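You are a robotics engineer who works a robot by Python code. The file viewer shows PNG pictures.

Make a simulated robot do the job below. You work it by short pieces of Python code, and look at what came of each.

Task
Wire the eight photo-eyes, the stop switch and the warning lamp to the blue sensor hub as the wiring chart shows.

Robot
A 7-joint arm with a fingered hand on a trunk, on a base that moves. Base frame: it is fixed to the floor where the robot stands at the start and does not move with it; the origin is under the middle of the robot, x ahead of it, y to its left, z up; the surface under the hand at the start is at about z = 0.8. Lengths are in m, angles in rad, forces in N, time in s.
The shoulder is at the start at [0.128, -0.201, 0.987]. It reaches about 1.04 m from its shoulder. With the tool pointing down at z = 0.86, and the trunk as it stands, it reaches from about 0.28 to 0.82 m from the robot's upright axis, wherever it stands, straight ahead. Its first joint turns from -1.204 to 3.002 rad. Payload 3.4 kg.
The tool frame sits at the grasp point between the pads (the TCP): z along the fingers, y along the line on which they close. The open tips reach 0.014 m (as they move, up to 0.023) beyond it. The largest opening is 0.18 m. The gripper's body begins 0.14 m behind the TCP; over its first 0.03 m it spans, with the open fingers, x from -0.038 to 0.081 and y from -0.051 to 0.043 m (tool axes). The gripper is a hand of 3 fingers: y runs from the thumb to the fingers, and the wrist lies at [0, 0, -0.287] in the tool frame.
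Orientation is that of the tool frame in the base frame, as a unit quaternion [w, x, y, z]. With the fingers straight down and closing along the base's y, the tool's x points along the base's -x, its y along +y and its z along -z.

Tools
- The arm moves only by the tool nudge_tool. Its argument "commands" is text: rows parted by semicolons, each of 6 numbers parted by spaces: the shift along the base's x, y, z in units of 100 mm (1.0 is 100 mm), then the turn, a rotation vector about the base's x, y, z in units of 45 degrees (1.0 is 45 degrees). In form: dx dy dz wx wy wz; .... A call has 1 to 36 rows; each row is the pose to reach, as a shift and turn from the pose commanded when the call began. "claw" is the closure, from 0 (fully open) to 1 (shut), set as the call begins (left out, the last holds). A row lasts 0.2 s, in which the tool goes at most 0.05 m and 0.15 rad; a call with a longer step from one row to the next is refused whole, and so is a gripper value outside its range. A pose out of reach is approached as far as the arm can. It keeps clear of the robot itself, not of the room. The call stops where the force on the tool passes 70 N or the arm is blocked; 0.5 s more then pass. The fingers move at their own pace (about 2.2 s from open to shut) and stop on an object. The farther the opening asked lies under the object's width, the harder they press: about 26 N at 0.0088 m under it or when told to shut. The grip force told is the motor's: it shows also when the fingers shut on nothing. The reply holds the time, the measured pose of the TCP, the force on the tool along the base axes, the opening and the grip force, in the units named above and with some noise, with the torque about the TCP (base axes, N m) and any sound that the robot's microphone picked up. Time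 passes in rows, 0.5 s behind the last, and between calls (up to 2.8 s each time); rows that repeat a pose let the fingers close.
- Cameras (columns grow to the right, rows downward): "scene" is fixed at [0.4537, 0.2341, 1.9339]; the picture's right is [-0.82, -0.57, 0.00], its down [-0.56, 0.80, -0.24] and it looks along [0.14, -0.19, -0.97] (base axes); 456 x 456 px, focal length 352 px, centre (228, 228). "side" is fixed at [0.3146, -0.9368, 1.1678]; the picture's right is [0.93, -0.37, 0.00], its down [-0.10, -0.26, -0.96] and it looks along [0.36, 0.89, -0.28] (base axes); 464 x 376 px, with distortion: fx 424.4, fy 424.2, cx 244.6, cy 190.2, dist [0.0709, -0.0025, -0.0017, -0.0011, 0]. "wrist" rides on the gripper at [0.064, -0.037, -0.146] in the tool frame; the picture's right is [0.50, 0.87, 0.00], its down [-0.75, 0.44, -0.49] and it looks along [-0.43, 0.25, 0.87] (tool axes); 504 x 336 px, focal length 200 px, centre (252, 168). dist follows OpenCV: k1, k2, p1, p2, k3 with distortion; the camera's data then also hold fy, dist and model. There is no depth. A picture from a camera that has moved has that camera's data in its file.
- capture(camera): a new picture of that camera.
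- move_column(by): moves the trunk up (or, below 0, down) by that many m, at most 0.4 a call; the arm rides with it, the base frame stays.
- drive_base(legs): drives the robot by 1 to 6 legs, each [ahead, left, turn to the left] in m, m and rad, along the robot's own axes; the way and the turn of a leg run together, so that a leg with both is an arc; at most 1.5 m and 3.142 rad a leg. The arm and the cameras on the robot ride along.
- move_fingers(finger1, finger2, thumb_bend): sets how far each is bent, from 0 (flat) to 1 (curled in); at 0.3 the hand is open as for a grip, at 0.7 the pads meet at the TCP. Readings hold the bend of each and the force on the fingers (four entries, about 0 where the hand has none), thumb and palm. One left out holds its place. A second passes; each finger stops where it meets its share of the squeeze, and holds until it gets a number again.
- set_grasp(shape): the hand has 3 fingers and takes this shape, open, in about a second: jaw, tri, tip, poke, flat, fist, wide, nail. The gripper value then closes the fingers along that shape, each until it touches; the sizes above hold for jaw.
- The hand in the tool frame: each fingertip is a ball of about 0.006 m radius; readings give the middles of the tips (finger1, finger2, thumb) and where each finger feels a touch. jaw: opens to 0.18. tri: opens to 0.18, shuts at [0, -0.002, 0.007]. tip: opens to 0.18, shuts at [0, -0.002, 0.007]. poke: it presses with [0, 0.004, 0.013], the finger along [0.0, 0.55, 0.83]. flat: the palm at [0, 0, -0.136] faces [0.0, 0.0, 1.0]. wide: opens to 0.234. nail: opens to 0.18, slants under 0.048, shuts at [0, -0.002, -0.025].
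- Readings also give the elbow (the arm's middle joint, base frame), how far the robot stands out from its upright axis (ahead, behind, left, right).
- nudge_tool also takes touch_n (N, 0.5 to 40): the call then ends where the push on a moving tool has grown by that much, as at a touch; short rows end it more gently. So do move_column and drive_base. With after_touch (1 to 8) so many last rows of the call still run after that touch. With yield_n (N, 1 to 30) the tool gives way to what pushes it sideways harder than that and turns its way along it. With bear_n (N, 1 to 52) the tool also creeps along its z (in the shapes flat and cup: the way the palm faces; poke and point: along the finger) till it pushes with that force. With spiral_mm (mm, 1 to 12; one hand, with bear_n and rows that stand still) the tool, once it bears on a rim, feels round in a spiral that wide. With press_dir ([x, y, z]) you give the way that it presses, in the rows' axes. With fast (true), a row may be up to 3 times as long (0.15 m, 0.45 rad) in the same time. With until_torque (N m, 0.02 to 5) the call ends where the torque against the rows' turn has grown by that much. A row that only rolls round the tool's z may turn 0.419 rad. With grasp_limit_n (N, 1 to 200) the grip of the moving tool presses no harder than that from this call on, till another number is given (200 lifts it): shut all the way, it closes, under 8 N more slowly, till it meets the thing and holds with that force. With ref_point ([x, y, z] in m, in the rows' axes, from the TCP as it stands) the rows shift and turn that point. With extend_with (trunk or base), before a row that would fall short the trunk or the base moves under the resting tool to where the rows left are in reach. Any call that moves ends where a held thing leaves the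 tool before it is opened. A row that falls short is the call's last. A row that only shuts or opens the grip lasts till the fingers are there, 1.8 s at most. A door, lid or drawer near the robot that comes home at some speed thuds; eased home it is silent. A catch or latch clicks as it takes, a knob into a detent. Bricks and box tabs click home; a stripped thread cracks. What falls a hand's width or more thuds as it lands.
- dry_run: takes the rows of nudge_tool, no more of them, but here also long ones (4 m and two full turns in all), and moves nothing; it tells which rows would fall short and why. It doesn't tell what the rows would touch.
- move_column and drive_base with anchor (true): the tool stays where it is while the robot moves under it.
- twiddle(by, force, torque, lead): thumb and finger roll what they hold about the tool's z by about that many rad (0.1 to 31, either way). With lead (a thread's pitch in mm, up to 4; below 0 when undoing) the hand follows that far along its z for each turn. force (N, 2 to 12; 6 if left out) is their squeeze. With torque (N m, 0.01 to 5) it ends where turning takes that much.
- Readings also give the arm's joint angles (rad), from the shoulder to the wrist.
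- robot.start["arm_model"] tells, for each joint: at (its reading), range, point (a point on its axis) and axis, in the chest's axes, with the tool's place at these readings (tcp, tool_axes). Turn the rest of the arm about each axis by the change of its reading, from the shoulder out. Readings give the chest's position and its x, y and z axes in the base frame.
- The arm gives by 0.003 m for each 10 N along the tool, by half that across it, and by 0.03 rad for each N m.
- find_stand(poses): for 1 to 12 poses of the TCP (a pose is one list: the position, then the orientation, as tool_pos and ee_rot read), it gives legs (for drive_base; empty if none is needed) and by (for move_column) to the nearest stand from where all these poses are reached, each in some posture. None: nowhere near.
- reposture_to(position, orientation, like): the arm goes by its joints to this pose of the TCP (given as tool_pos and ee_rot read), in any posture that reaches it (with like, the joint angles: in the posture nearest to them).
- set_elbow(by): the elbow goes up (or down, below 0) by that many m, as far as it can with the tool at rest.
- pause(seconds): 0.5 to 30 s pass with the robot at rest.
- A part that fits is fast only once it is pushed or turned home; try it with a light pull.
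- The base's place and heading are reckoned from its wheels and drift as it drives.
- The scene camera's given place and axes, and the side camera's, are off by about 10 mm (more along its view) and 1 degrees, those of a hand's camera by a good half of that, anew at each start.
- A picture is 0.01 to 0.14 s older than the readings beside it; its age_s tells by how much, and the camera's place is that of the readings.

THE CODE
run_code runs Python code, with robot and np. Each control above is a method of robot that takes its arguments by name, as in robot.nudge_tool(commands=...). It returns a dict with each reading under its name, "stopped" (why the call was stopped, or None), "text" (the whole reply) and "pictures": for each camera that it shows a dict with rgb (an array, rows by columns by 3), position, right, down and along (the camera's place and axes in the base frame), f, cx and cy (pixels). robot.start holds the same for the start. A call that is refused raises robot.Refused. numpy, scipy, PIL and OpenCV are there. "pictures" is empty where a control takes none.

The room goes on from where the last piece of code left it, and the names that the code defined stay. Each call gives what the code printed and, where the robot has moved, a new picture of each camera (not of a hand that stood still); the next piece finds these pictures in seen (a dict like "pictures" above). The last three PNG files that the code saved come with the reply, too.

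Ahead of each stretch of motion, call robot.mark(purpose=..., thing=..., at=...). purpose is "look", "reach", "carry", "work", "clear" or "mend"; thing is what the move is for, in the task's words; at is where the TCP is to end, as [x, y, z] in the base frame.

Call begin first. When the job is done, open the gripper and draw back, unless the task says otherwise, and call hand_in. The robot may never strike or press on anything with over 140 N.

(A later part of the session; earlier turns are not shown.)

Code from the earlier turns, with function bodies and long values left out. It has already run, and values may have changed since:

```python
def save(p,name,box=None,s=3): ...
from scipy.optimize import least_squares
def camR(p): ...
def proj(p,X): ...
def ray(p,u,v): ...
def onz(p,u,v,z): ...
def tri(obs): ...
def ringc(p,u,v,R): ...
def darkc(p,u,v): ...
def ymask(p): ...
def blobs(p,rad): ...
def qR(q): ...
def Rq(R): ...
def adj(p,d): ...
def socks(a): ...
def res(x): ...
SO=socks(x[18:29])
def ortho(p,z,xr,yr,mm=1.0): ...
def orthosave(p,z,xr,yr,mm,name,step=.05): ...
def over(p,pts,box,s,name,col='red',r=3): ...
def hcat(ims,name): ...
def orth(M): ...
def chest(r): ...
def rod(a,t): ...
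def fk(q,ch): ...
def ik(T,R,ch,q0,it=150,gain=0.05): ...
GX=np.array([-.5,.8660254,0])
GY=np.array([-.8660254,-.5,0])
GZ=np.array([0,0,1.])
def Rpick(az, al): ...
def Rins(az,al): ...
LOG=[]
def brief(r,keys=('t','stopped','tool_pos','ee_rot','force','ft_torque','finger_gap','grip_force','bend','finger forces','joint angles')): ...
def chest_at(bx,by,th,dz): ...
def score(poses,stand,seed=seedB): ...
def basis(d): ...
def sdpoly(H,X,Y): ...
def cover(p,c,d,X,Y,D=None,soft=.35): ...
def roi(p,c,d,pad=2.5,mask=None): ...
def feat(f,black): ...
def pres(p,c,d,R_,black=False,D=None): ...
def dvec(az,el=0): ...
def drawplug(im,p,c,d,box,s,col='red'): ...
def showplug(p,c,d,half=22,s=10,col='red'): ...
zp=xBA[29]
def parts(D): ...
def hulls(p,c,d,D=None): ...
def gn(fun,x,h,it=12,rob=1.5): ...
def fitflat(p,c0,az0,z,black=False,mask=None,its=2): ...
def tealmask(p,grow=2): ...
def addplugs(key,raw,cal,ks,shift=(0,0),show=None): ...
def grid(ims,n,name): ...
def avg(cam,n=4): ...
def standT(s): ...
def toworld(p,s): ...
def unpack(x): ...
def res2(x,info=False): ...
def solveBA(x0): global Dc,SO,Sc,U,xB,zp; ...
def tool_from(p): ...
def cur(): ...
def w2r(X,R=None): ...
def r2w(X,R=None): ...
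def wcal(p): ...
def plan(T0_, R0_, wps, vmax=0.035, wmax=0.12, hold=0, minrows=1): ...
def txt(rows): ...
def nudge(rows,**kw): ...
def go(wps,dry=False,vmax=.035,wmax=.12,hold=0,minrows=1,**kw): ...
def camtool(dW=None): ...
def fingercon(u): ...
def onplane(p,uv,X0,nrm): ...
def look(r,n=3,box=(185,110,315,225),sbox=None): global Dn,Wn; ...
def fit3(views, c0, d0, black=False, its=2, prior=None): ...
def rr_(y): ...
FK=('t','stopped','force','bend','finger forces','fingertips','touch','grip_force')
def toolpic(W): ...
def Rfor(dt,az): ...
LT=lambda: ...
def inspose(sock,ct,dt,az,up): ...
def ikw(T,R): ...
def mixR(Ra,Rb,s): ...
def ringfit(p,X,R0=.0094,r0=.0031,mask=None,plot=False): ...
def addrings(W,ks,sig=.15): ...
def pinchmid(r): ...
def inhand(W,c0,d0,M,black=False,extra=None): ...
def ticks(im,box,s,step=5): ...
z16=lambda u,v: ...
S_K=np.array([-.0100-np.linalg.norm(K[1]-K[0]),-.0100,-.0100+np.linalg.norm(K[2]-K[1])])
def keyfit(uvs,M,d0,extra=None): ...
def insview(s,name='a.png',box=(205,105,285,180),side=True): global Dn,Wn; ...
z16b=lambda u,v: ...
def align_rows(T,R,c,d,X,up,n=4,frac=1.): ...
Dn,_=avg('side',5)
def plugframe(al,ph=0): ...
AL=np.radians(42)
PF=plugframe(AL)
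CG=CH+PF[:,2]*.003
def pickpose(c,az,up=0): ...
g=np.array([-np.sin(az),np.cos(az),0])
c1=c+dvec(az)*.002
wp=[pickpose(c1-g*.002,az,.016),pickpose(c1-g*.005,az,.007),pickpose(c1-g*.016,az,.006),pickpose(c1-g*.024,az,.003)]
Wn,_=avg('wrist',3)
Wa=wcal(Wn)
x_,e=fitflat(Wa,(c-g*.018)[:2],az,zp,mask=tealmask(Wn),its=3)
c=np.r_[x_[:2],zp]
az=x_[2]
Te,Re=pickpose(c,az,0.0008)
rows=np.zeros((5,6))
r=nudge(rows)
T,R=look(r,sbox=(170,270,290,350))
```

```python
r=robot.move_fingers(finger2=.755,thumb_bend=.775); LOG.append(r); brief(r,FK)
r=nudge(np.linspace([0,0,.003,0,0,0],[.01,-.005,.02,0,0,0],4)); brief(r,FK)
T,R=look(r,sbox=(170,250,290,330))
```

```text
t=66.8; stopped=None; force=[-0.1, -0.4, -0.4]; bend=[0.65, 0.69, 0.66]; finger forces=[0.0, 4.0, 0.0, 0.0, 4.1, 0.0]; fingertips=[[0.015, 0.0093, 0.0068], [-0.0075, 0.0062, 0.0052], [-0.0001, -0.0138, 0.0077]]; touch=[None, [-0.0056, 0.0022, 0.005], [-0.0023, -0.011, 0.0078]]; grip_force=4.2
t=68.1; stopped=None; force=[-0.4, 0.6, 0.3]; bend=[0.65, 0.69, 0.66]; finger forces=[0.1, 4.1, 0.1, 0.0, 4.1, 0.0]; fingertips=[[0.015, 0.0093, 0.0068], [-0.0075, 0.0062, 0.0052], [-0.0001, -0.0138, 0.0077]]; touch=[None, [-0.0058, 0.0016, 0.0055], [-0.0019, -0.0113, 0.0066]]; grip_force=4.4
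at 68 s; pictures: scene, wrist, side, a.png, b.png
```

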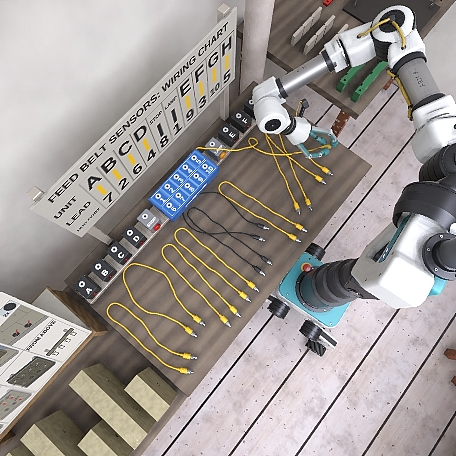

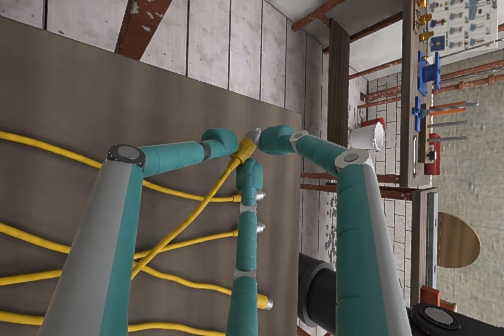

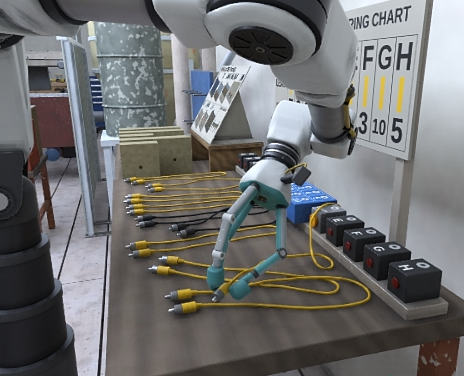

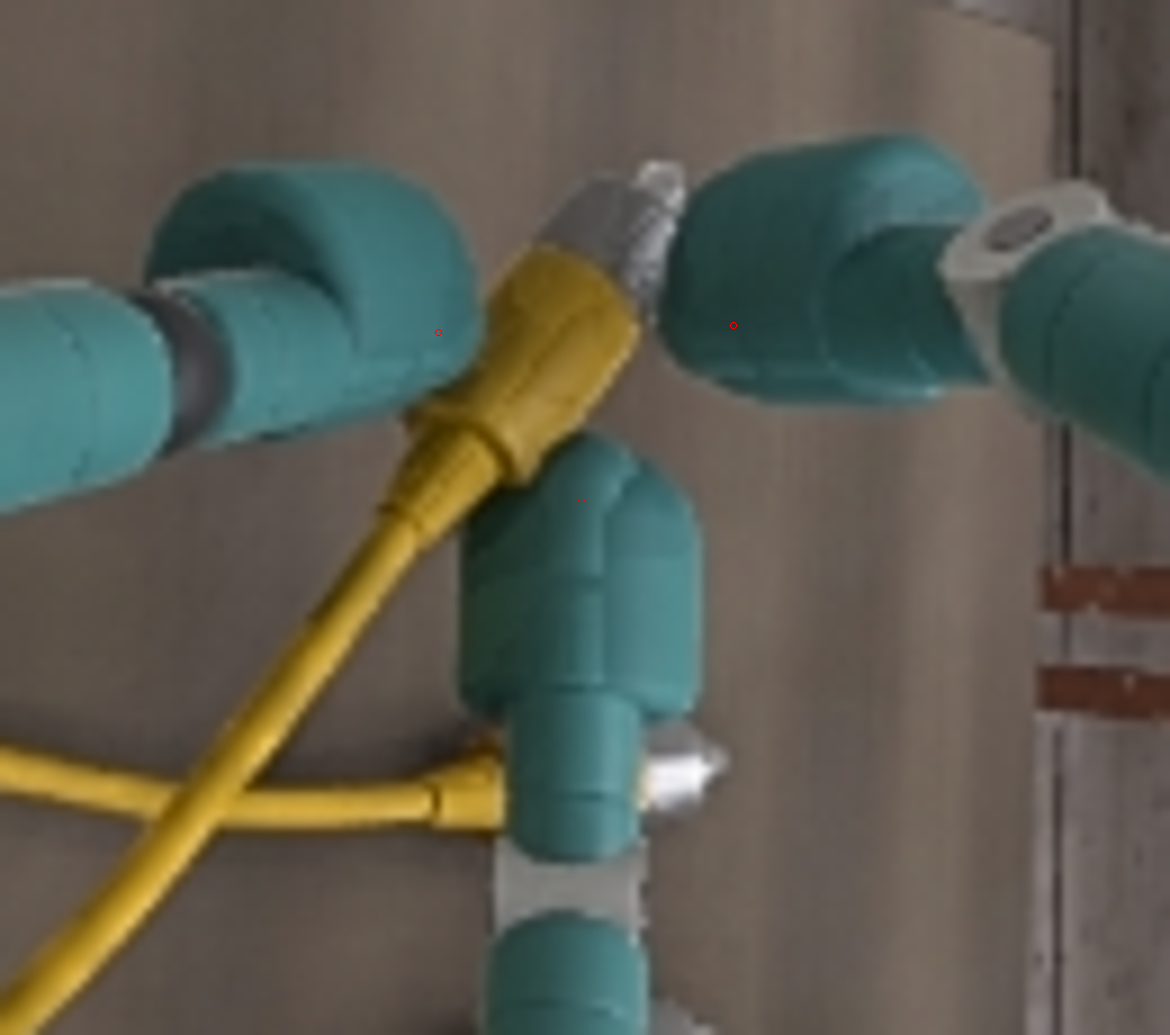

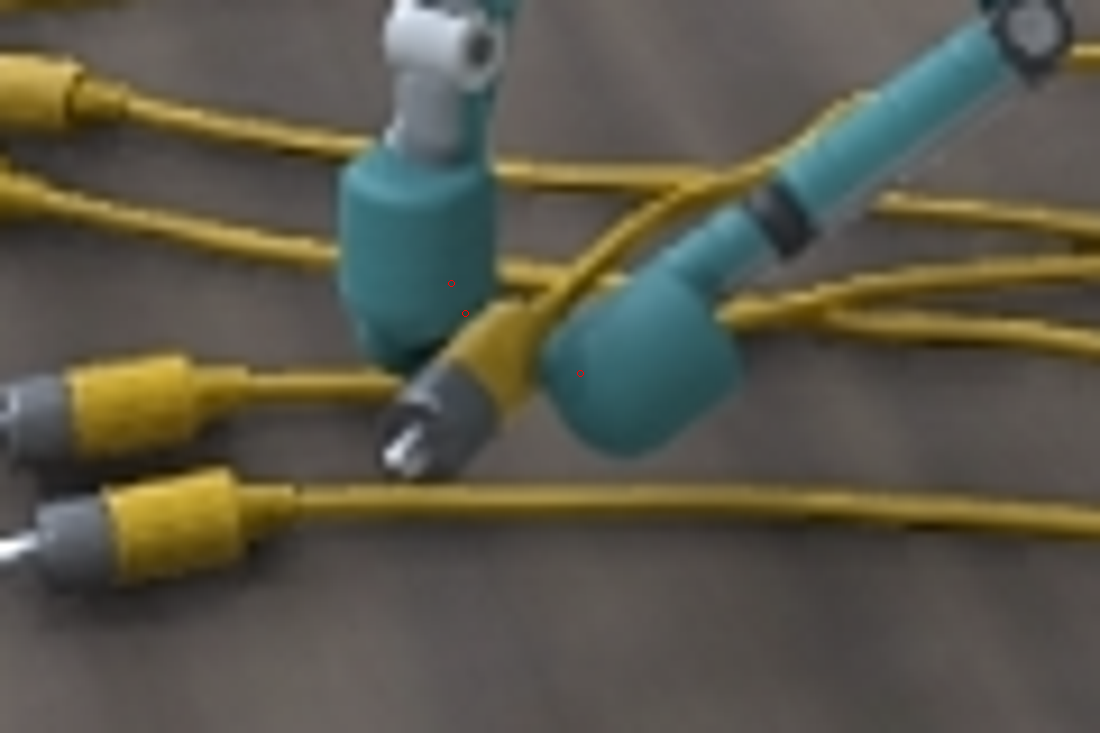

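```python
z9=lambda u,v:(185+u/9,110+v/9)
def Rfor(dt,az):
    dt=np.array(dt)/np.linalg.norm(dt); n=np.cross(dt,GX); n/=np.linalg.norm(n)
    A=np.c_[np.cross(n,dt),n,dt]; N=np.array([np.cos(az),np.sin(az),0]); D_=np.array([0,0,-1.])
    return np.c_[np.cross(N,D_),N,D_]@A.T
M=pinchmid(r)+PF[:,1]*.001
ct,dt,e=keyfit([z9(403,527),z9(467,445),z9(660,185)],M,PF[:,2]); print(M,ct,dt,e,PF.T@dt)
for az in (-.3,-.1,.1): print(az,[np.round(v,2) for v in ikw(*inspose(SO['H'],ct,dt,az,.01))])
AZI=-.1; T,R=r2w(*cur()); Te,Re=inspose(SO['H'],ct,dt,AZI,.015)
wp=[(np.array([.58,-.42,.91]),mixR(R,Re,.4)),(Te+[-.06,.01,.02],mixR(R,Re,.88)),(Te,Re)]
d_=go(wp,dry=True,vmax=.03,wmax=.1)
if 'every row' in d_['text']:
    r=go(wp,vmax=.03,wmax=.1); brief(r,FK+('joint angles',)); T,R=insview('H')
```

```text
[-0.0045 -0.0052  0.0067] [-0.0009 -0.0046  0.011 ] [0.6335 0.2103 0.7446] [ 0.4416 -0.0441 -0.5649  0.0337  0.1187  0.0156 -0.0339] [-0.1346  0.0124  0.9908]
-0.3 [array([ 1.47,  1.39, -1.63,  1.99, -2.29,  0.92,  2.27]), np.float64(0.0), array([1.5 , 1.17, 0.93, 0.52, 0.57, 1.08, 0.73])]
-0.1 [array([ 1.46,  1.46, -1.66,  1.92, -2.09,  0.72,  1.9 ]), np.float64(0.0), array([1.51, 1.11, 0.91, 0.59, 0.77, 1.28, 1.1 ])]
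0.1 [array([ 1.42,  1.5 , -1.67,  1.82, -1.76,  0.58,  1.4 ]), np.float64(0.0), array([1.54, 1.07, 0.9 , 0.7 , 1.11, 1.43, 1.6 ])]
19 every row is in reach
fingertips at the last pose, as now bent (base frame): [[0.759, -0.467, 0.903], [0.774, -0.462, 0.919], [0.776, -0.484, 0.917]]
rows 19 miss mm [-0.3  0.4  0.6] deg [0.14 0.03 0.24]
t=72.3; stopped=None; force=[0.6, -0.5, -0.4]; bend=[0.65, 0.7, 0.66]; finger forces=[0.0, 4.0, 0.0, 0.0, 3.8, 0.0]; fingertips=[[0.015, 0.0093, 0.0068], [-0.005, 0.0057, 0.0036], [-0.0001, -0.0138, 0.0077]]; touch=[None, [-0.0061, 0.0016, 0.0061], [-0.0024, -0.0114, 0.0079]]; grip_force=4.3; joint angles=[1.592, 1.459, -1.778, 1.943, -2.094, 0.737, 1.92]
at 73 s; pictures: scene, wrist, side, a.png, b.png
```

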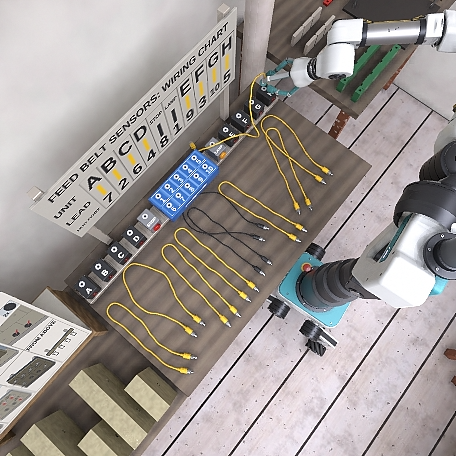

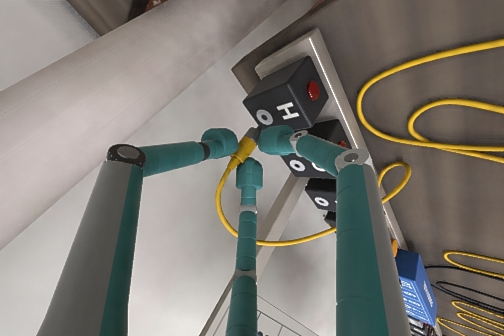

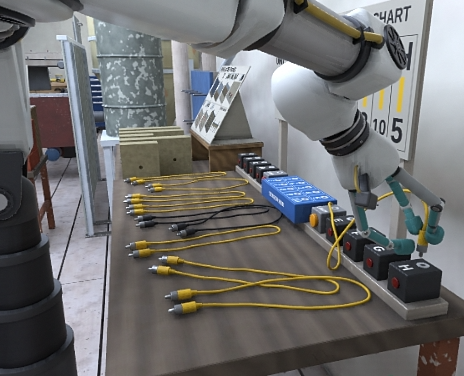

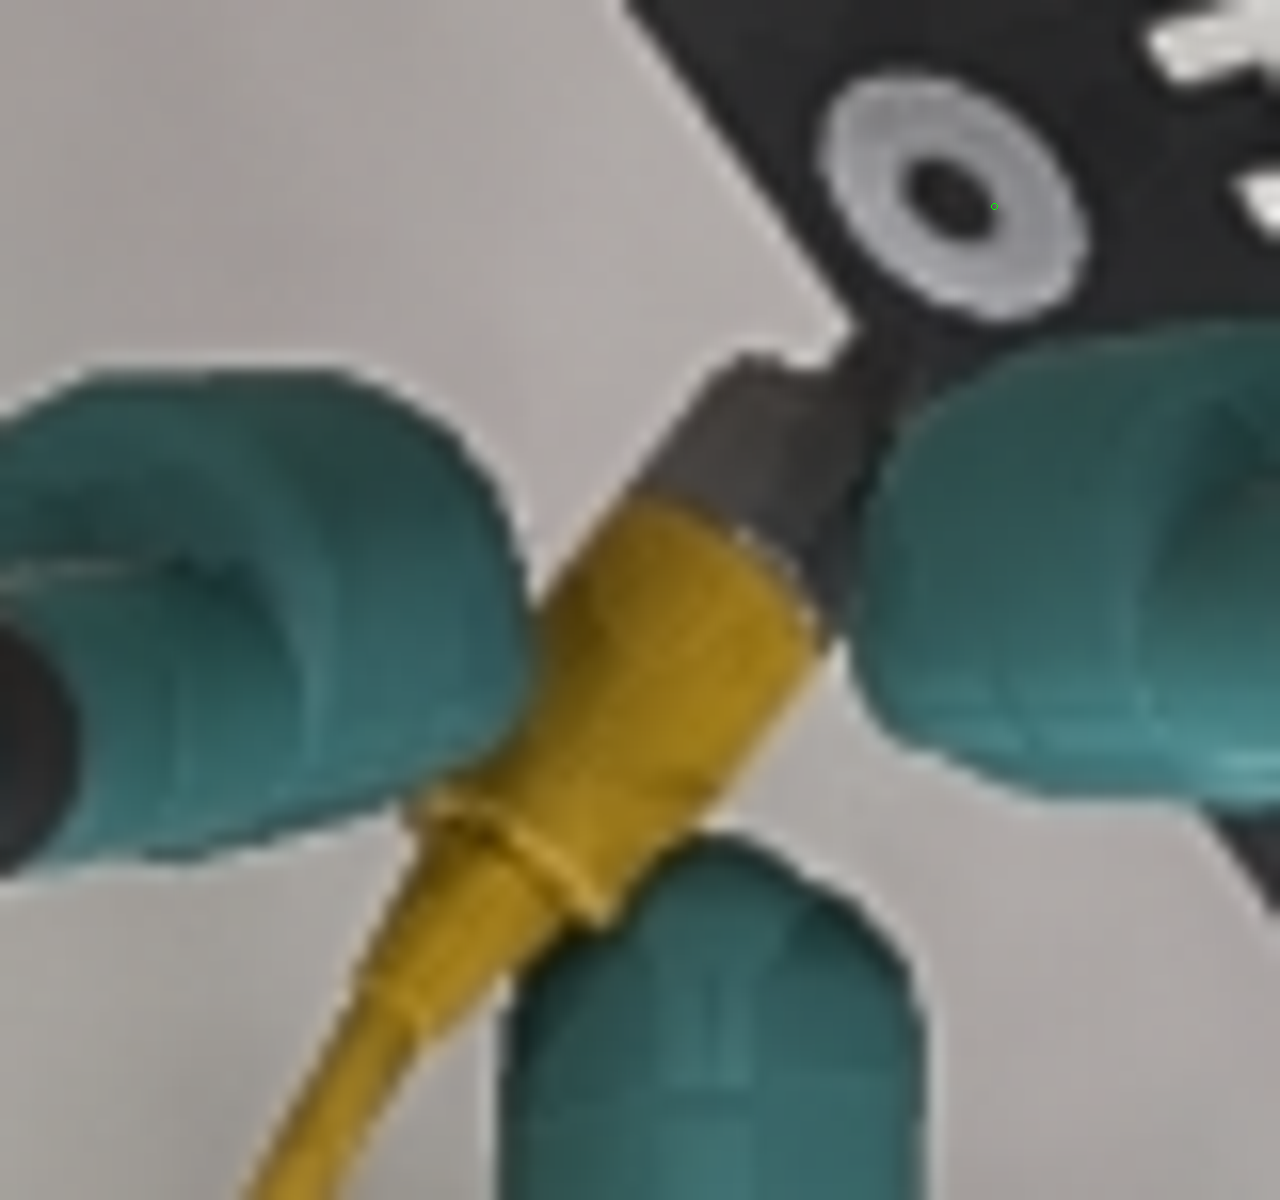

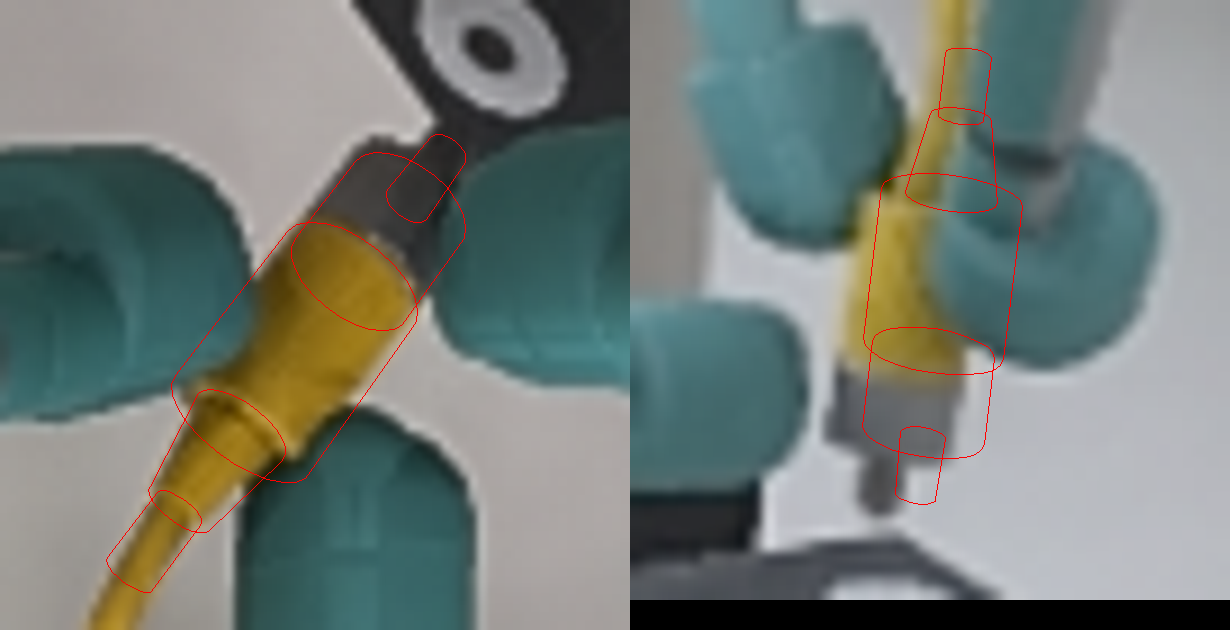

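```python
def rings_in(W,ks):
    Wa=wcal(W); mk=tealmask(W)&(ymask(W)<.2); o={}
    for s in ks:
        X,e=ringfit(Wa,SO[s],mask=mk)
        if X is not None and e<2.2 and np.linalg.norm(X-SO[s])<.007: o[s]=proj(Wa,X)[0]; print('ring',s,np.round((X-SO[s])*1000,1),round(e,2))
    return o
def joint(W,rings,uvs,M,d0,other=(),sM=.0012):
    # other: (calibrated picture, s along the plug, uv, sigma px). returns the corrected tool pose and the plug in the tool frame
    T,R=r2w(*tool_from(W)); Wa=wcal(W); p=camtool(); u,v=basis(d0); vw=(M-p['position'])/np.linalg.norm(M-p['position'])
    def un(y):
        d=d0+u*y[3]+v*y[4]; return M+y[:3],d/np.linalg.norm(d),y[5:8]
    def fun(y):
        c,d,dl=un(y); w=vw-d*(vw@d); w/=np.linalg.norm(w)
        o=[(proj(p,c+d*s)[0]-uv)/.35 for s,uv in zip(S_K,uvs) if uv is not None]+[[(c-M)@w/sM],dl/[.002,.002,.0012]]
        o+=[(proj(Wa,SO[s]-dl)[0]-uv)/.25 for s,uv in rings.items()]
        o+=[(proj(q,T+dl+R@(c+d*s))[0]-uv)/sg for q,s,uv,sg in other]
        return np.concatenate(o)
    f=least_squares(fun,np.zeros(8),x_scale=[.001]*3+[.05]*2+[.001]*3); c,d,dl=un(f.x)
    print('res',np.round(f.fun,1)); print('pose err mm',np.round(dl*1000,1),'c',c,'d',d,'lean',np.round(np.degrees((R@d)[:2]),1))
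    return T+dl,R,c,d
rg=rings_in(Wn,('H','G','F'))
Da=adj(Dn,U['D']); u_,v_=proj(Da,T+R@ct+R@dt*.004)[0]; bx=(int(u_-25),int(v_-25)); sidek=lambda u,v:(bx[0]+(u-630)/12,bx[1]+v/12)
M=pinchmid(r)+PF[:,1]*.001; uvs=[z16b(405,1012),z16b(505,860),z16b(868,365)]
print('wrist only'); T1,R1,c,d=joint(Wn,rg,uvs,M,dt); print(np.round((T1+R1@(c+d*LT())-SO['H'])*1000,1))
print('with side'); T1,R1,c,d=joint(Wn,rg,uvs,M,dt,[(Da,S_K[2],sidek(877,493),.3),(Da,.0215,sidek(887,440),.5)]); print(np.round((T1+R1@(c+d*LT())-SO['H'])*1000,1))
Da['rgb']=(255*(Dn['rgb']/255.)**.7).astype(np.uint8)
hcat([showplug(toolpic(Wn),c,d,35,9),showplug(Da,T1+R1@c,R1@d,30,12)],'b.png'); over(Da,[SO['H']],(395,215,455,285),12,'c.png')
```

```text
ring H [ 2.7 -1.4  0. ] 0.86
ring G [ 2.5 -1.2  0. ] 0.98
ring F [ 2.3 -0.9  0. ] 1.02
wrist only
res [-0.7 -0.   0.9  0.1 -0.2 -0.1  0.1 -0.9  0.9 -0.5  0.6 -0.4  0.1  0.3 -0.7  0.1]
pose err mm [-1.8  1.7 -0.6] c [-0.0003 -0.0047  0.0122] d [0.7164 0.1824 0.6735] lean [-5.5 -3.2]
[-4.4  0.2 14. ]
with side
res [-1.1  0.4  0.9  0.4  1.3  0.  -1.2 -1.1  0.8 -0.3  0.4 -0.4 -0.2  0.  -1.1 -0.3  1.4 -0.3  0.4  1.3]
pose err mm [-2.1  1.6 -0.4] c [ 0.0003 -0.0048  0.0107] d [0.7167 0.1908 0.6707] lean [-5.8 -2.8]
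[-6.2 -0.  14.9]
at 73 s; pictures: b.png, c.png
```

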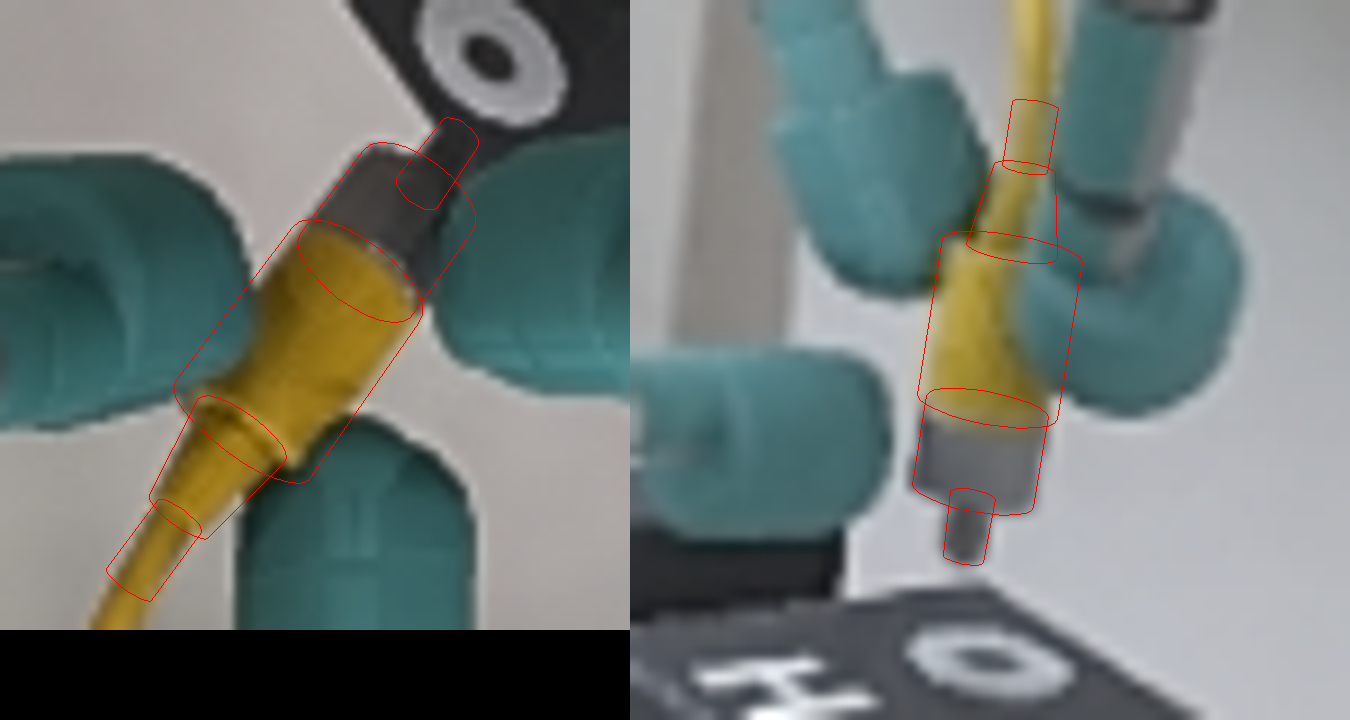

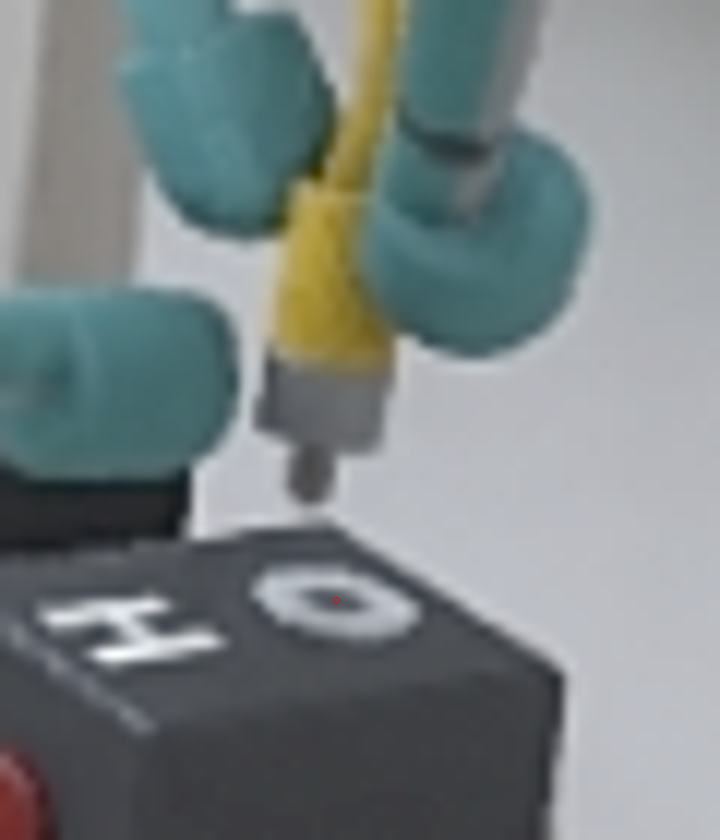

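```python
ct,dt=c.copy(),d.copy()
r=nudge(align_rows(T1,R1,ct,dt,SO['H'],.002,n=4)); brief(r,FK)
def sidecrop(s,name='b.png',half=(22,30),sc=14):
    global SB
    Da=adj(Dn,U['D']); Da['rgb']=(255*(Dn['rgb']/255.)**.7).astype(np.uint8)
    u,v=proj(Da,SO[s]+[0,0,.015])[0]; SB=(int(u-half[0]),int(v-half[1]),int(u+half[0]),int(v+half[1]),sc)
    return over(Da,[SO[s],SO[s]+[0,0,.01],SO[s]+[0,0,.04]],SB[:4],sc,name,'lime',2)
sk=lambda u,v:(SB[0]+u/SB[4],SB[1]+v/SB[4])
T,R=insview('H',side=False); Dn,_=avg('side',4); sidecrop('H')
```

```text
t=73.9; stopped=None; force=[0.3, 0.4, -0.1]; bend=[0.65, 0.7, 0.66]; finger forces=[0.0, 4.0, 0.0, 0.0, 3.6, 0.1]; fingertips=[[0.015, 0.0093, 0.0068], [-0.005, 0.0057, 0.0036], [-0.0001, -0.0138, 0.0077]]; touch=[None, [-0.0059, 0.0017, 0.0054], [-0.0018, -0.0108, 0.0082]]; grip_force=4.2
at 74 s; pictures: scene, wrist, side, a.png, b.png
```

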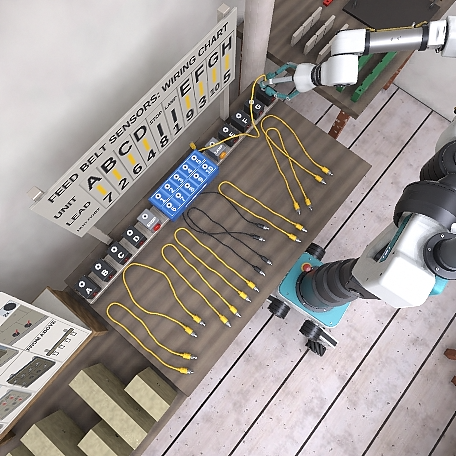

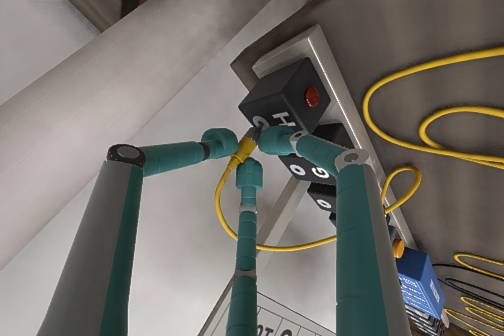

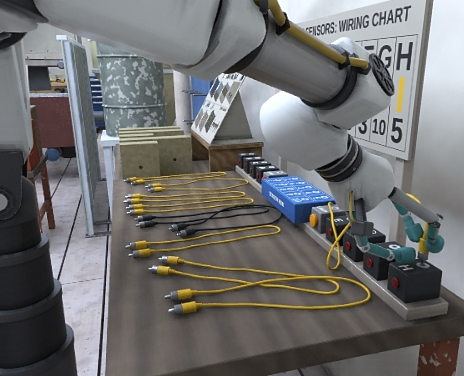

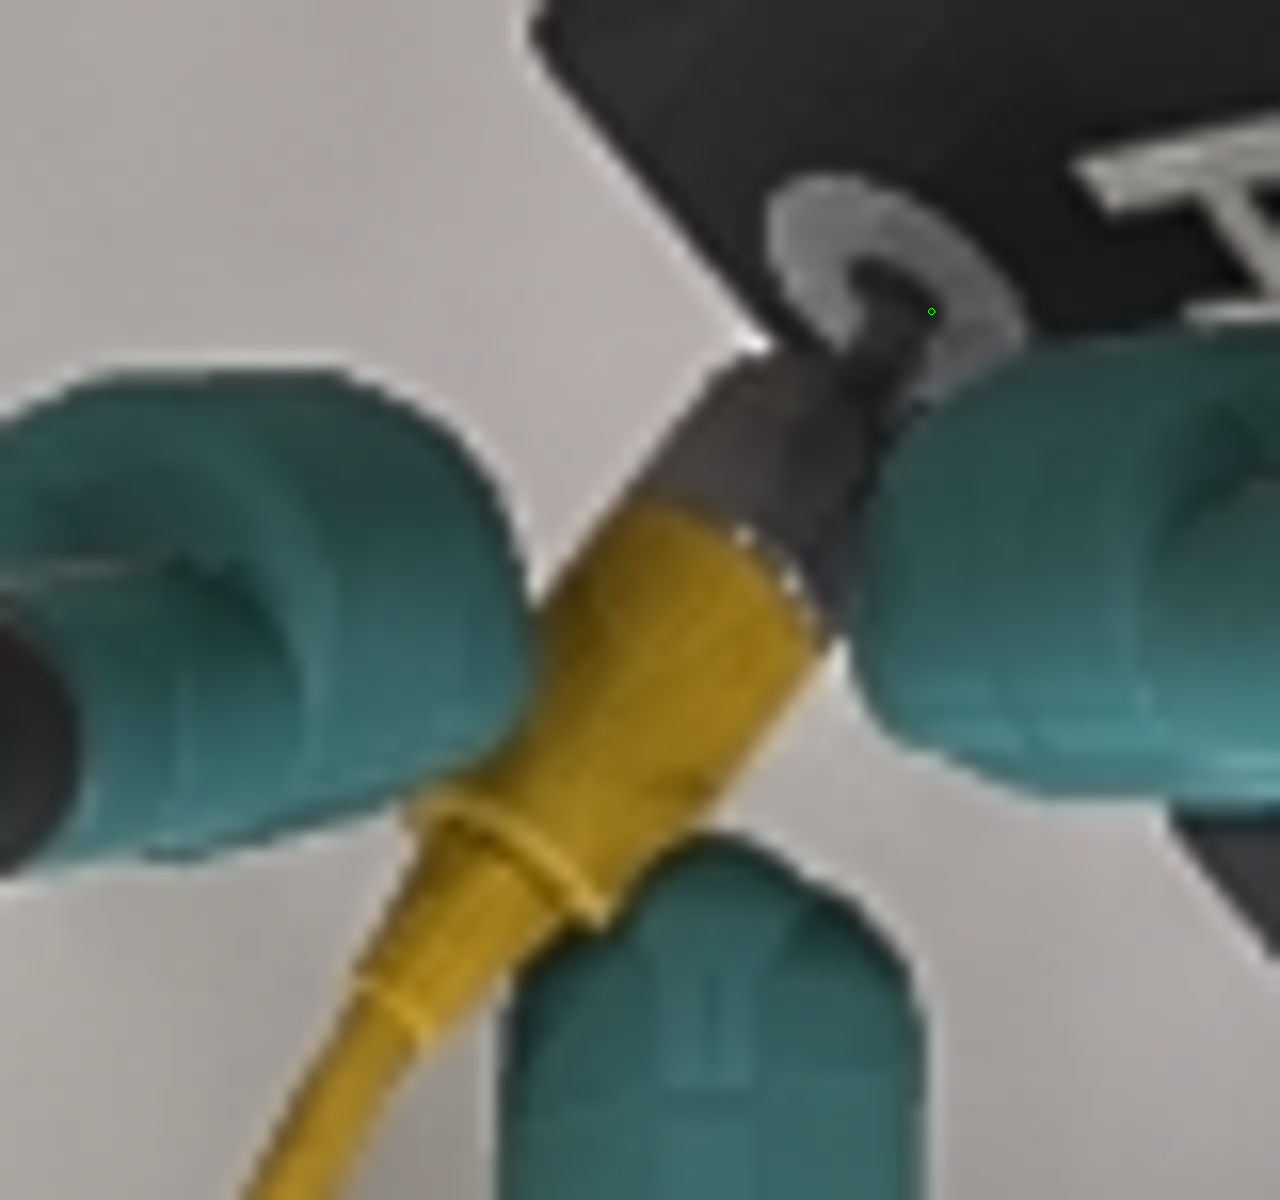

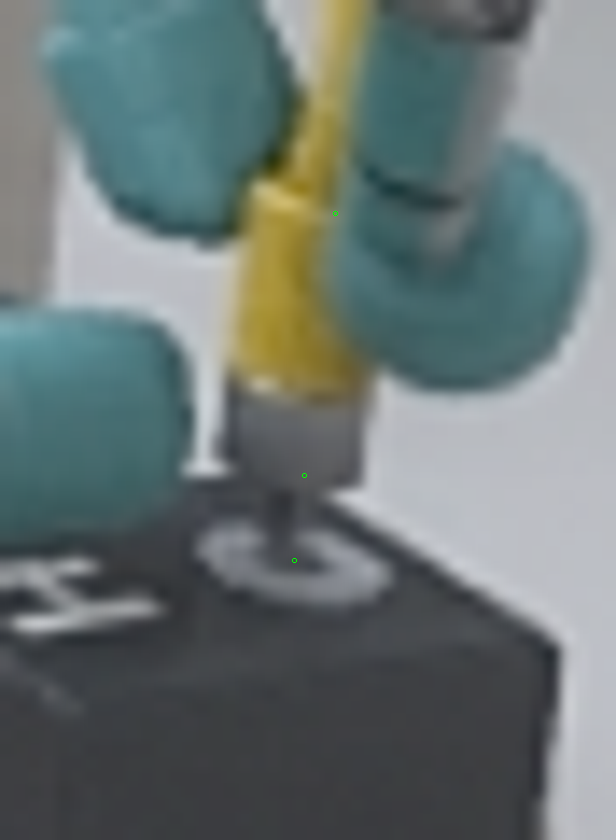

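```python
robot.mark(purpose='work',thing='yellow lead plug into photo-eye H',at=(r2w(cur()[0])-[0,0,.01]).tolist())
T0_=cur()[0]
rows=np.zeros((7,6)); rows[:,0]=.001; rows[:,1]=-.0008; rows[:,2]=[0,-.002,-.004,-.006,-.008,-.010,-.012]
r=nudge(rows,touch_n=3); print(r['text']); print((cur()[0]-T0_)*1000)
T,R=insview('H',side=False); Dn,_=avg('side',4); sidecrop('H')
```

```text
t: 75.6
tool_pos: [0.7707, -0.4733, 0.9012]
ee_rot: [0.404, -0.162, 0.9, -0.032]
force: [0.2, -1.0, 0.6]
ft_torque: [0.03, -0.02, 0.01]
finger_gap: 0.0136
grip_force: 3.9
shape: fingers
bend: [0.65, 0.7, 0.66]
finger forces: [0.1, 3.8, 0.1, 0.1, 3.8, 0.1]
fingertips: [[0.015, 0.0093, 0.0068], [-0.005, 0.0057, 0.0036], [-0.0001, -0.0138, 0.0077]]
touch: [-, [-0.0062, 0.002, 0.006], [-0.0024, -0.011, 0.0075]]
joint angles: [1.52, 1.487, -1.792, 1.951, -2.251, 0.564, 2.059]
elbow: [0.2731, -0.663, 1.2356]
joints allow a turn about the tool's z of: [0.873, -5.061]
trunk travel left (down, up): [-0.353, 0.189]
robot x, y, heading: [0.1806, -0.0799, -0.003]
stands out: [0.608, 0.288, 0.268, 0.659]
chest position: [0.1955, -0.0876, 1.246]
chest axes: [[0.9993, 0.0015, -0.0365], [-0.0012, 1.0, 0.0059], [0.0365, -0.0059, 0.9993]]
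stopped in row 6: the force on the tool changed by as much as was asked; the commanded pose now lies on the row's line, as far along as the tool got
[ 1.8953 -1.1428 -3.8276]
at 77 s; pictures: scene, wrist, side, a.png, b.png
```

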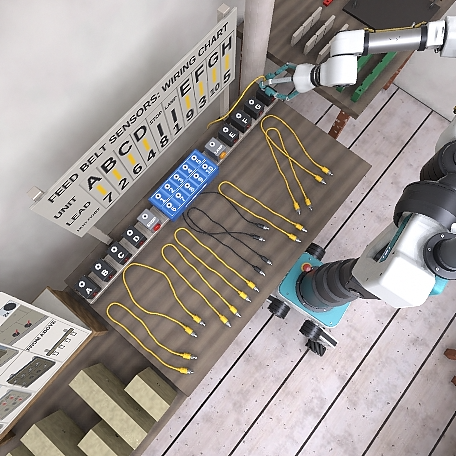

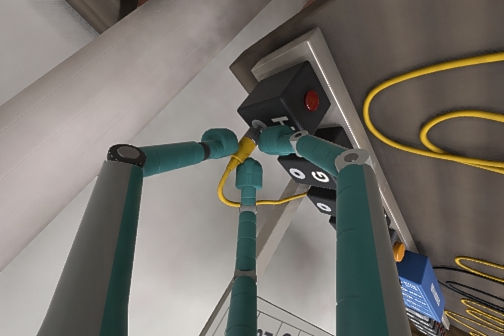

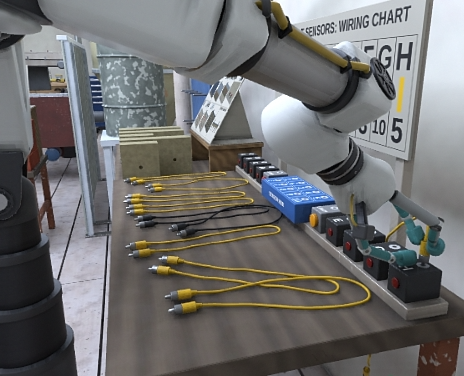

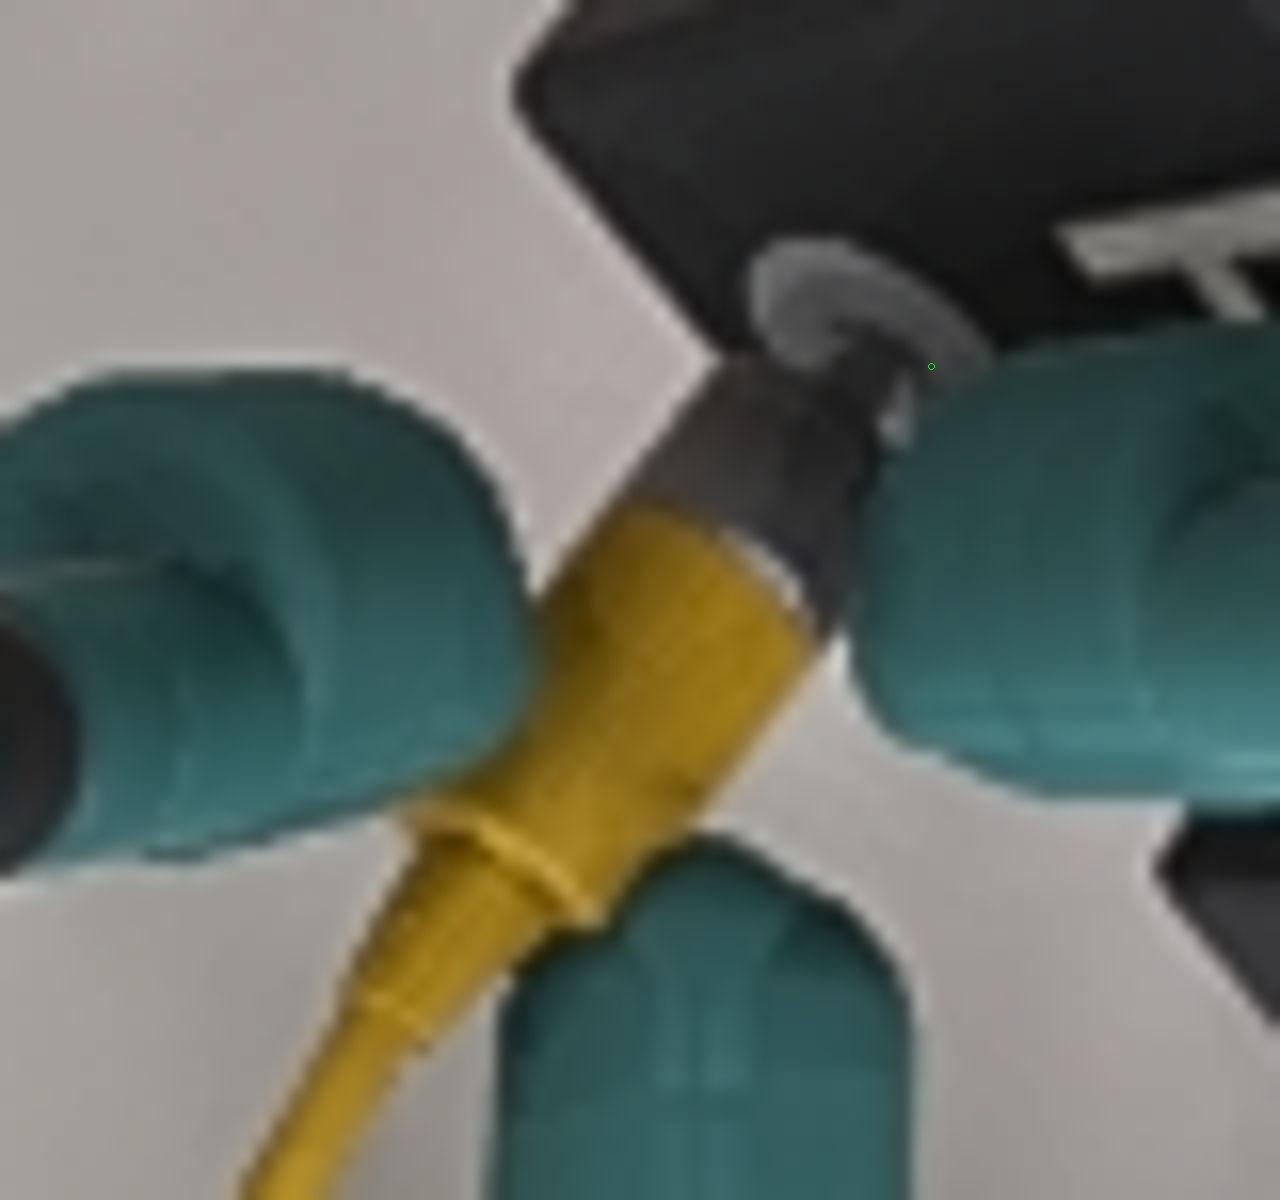

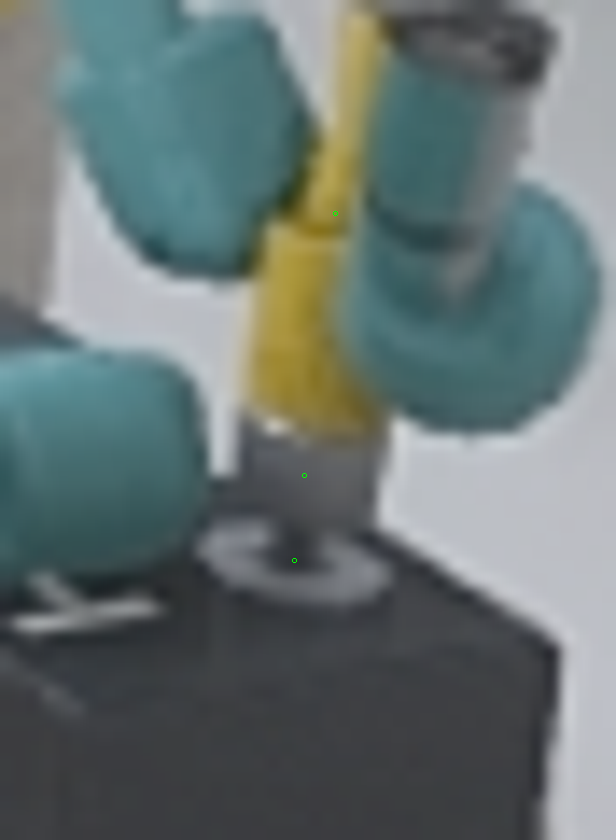

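```python
T0_=cur()[0]
rows=np.zeros((8,6)); rows[:,0]=-.0005; rows[:,2]=-np.array([.001,.002,.003,.004,.005,.006,.006,.006])
r=nudge(rows); print(r['text']); print((cur()[0]-T0_)*1000)
T,R=insview('H',side=False); Dn,_=avg('side',4); sidecrop('H')
```

```text
t: 81.7
tool_pos: [0.7707, -0.4731, 0.8999]
ee_rot: [0.406, -0.161, 0.899, -0.032]
force: [0.8, -0.1, 4.3]
mean force: [0.22, 0.32, 4.21]
ft_torque: [-0.04, -0.04, 0.02]
finger_gap: 0.0135
grip_force: 4.0
shape: fingers
bend: [0.65, 0.69, 0.66]
finger forces: [0.1, 4.3, 0.0, 0.0, 3.8, 0.1]
fingertips: [[0.015, 0.0093, 0.0068], [-0.0067, 0.0042, 0.0048], [-0.0001, -0.0138, 0.0077]]
touch: [-, [-0.0067, 0.0009, 0.0063], [-0.0024, -0.0112, 0.0073]]
joint angles: [1.513, 1.485, -1.792, 1.951, -2.269, 0.557, 2.075]
elbow: [0.2725, -0.6639, 1.2324]
joints allow a turn about the tool's z of: [0.873, -5.236]
trunk travel left (down, up): [-0.353, 0.189]
robot x, y, heading: [0.1807, -0.0799, -0.003]
stands out: [0.608, 0.288, 0.268, 0.658]
chest position: [0.194, -0.0892, 1.2469]
chest axes: [[0.9994, 0.0014, -0.036], [-0.0012, 1.0, 0.0055], [0.036, -0.0055, 0.9993]]
[-0.8549  1.3363 -3.5072]
at 83 s; pictures: scene, wrist, side, a.png, b.png
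```

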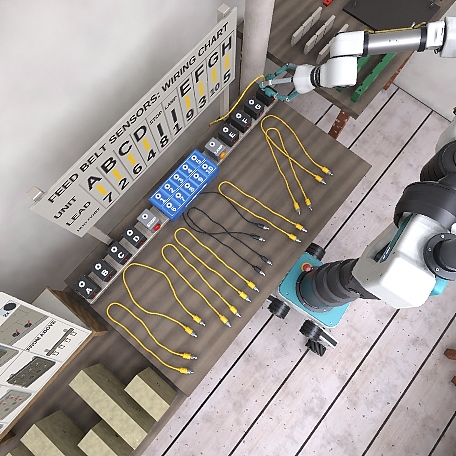

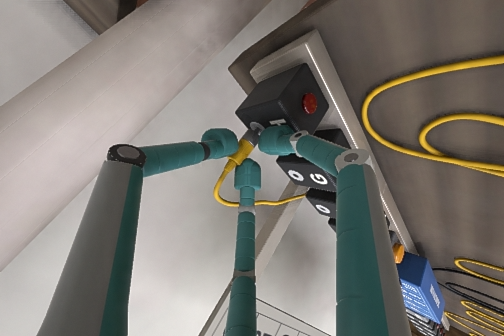

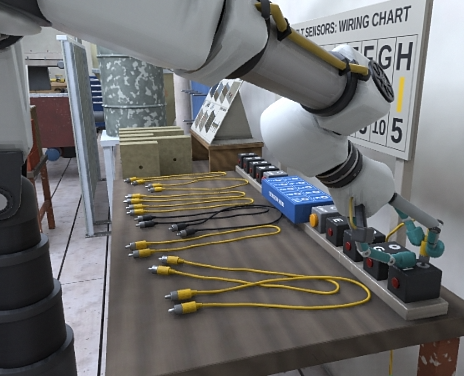

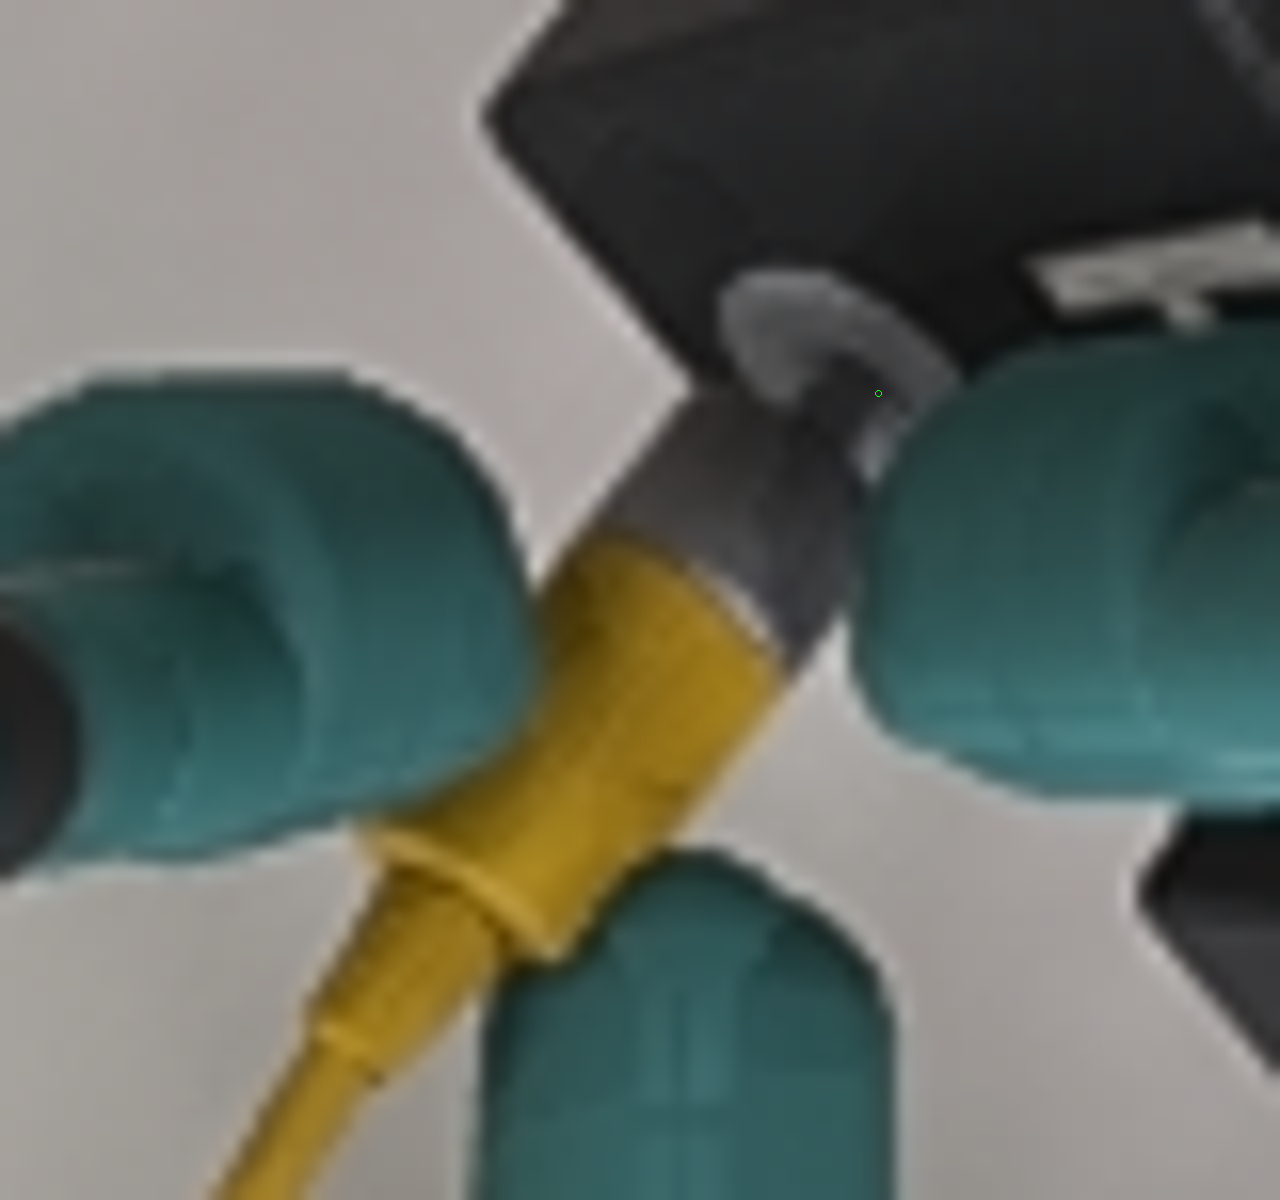

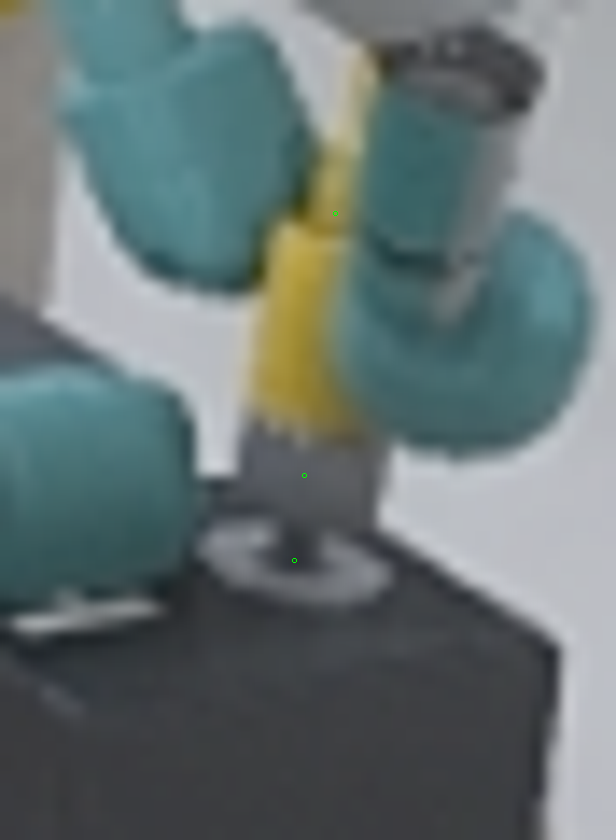

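```python
import inspect
Wn,r=avg('wrist',4); Dn,_=avg('side',4); Sn,_=avg('scene',4)
print(r['text'])
save(Wn,'a.png',None,2.5); save(Dn,'b.png',None,2.5); save(Sn,'c.png',None,2.5)
print(ct,dt,AL,CG,GX,GY,GZ)
```

```text
taken
[ 0.0003 -0.0048  0.0107] [0.7167 0.1908 0.6707] 0.7330382858376184 [-0.0045 -0.0026  0.0107] [-0.5    0.866  0.   ] [-0.866 -0.5    0.   ] [0. 0. 1.]
at 87 s; pictures: a.png, b.png, c.png
```

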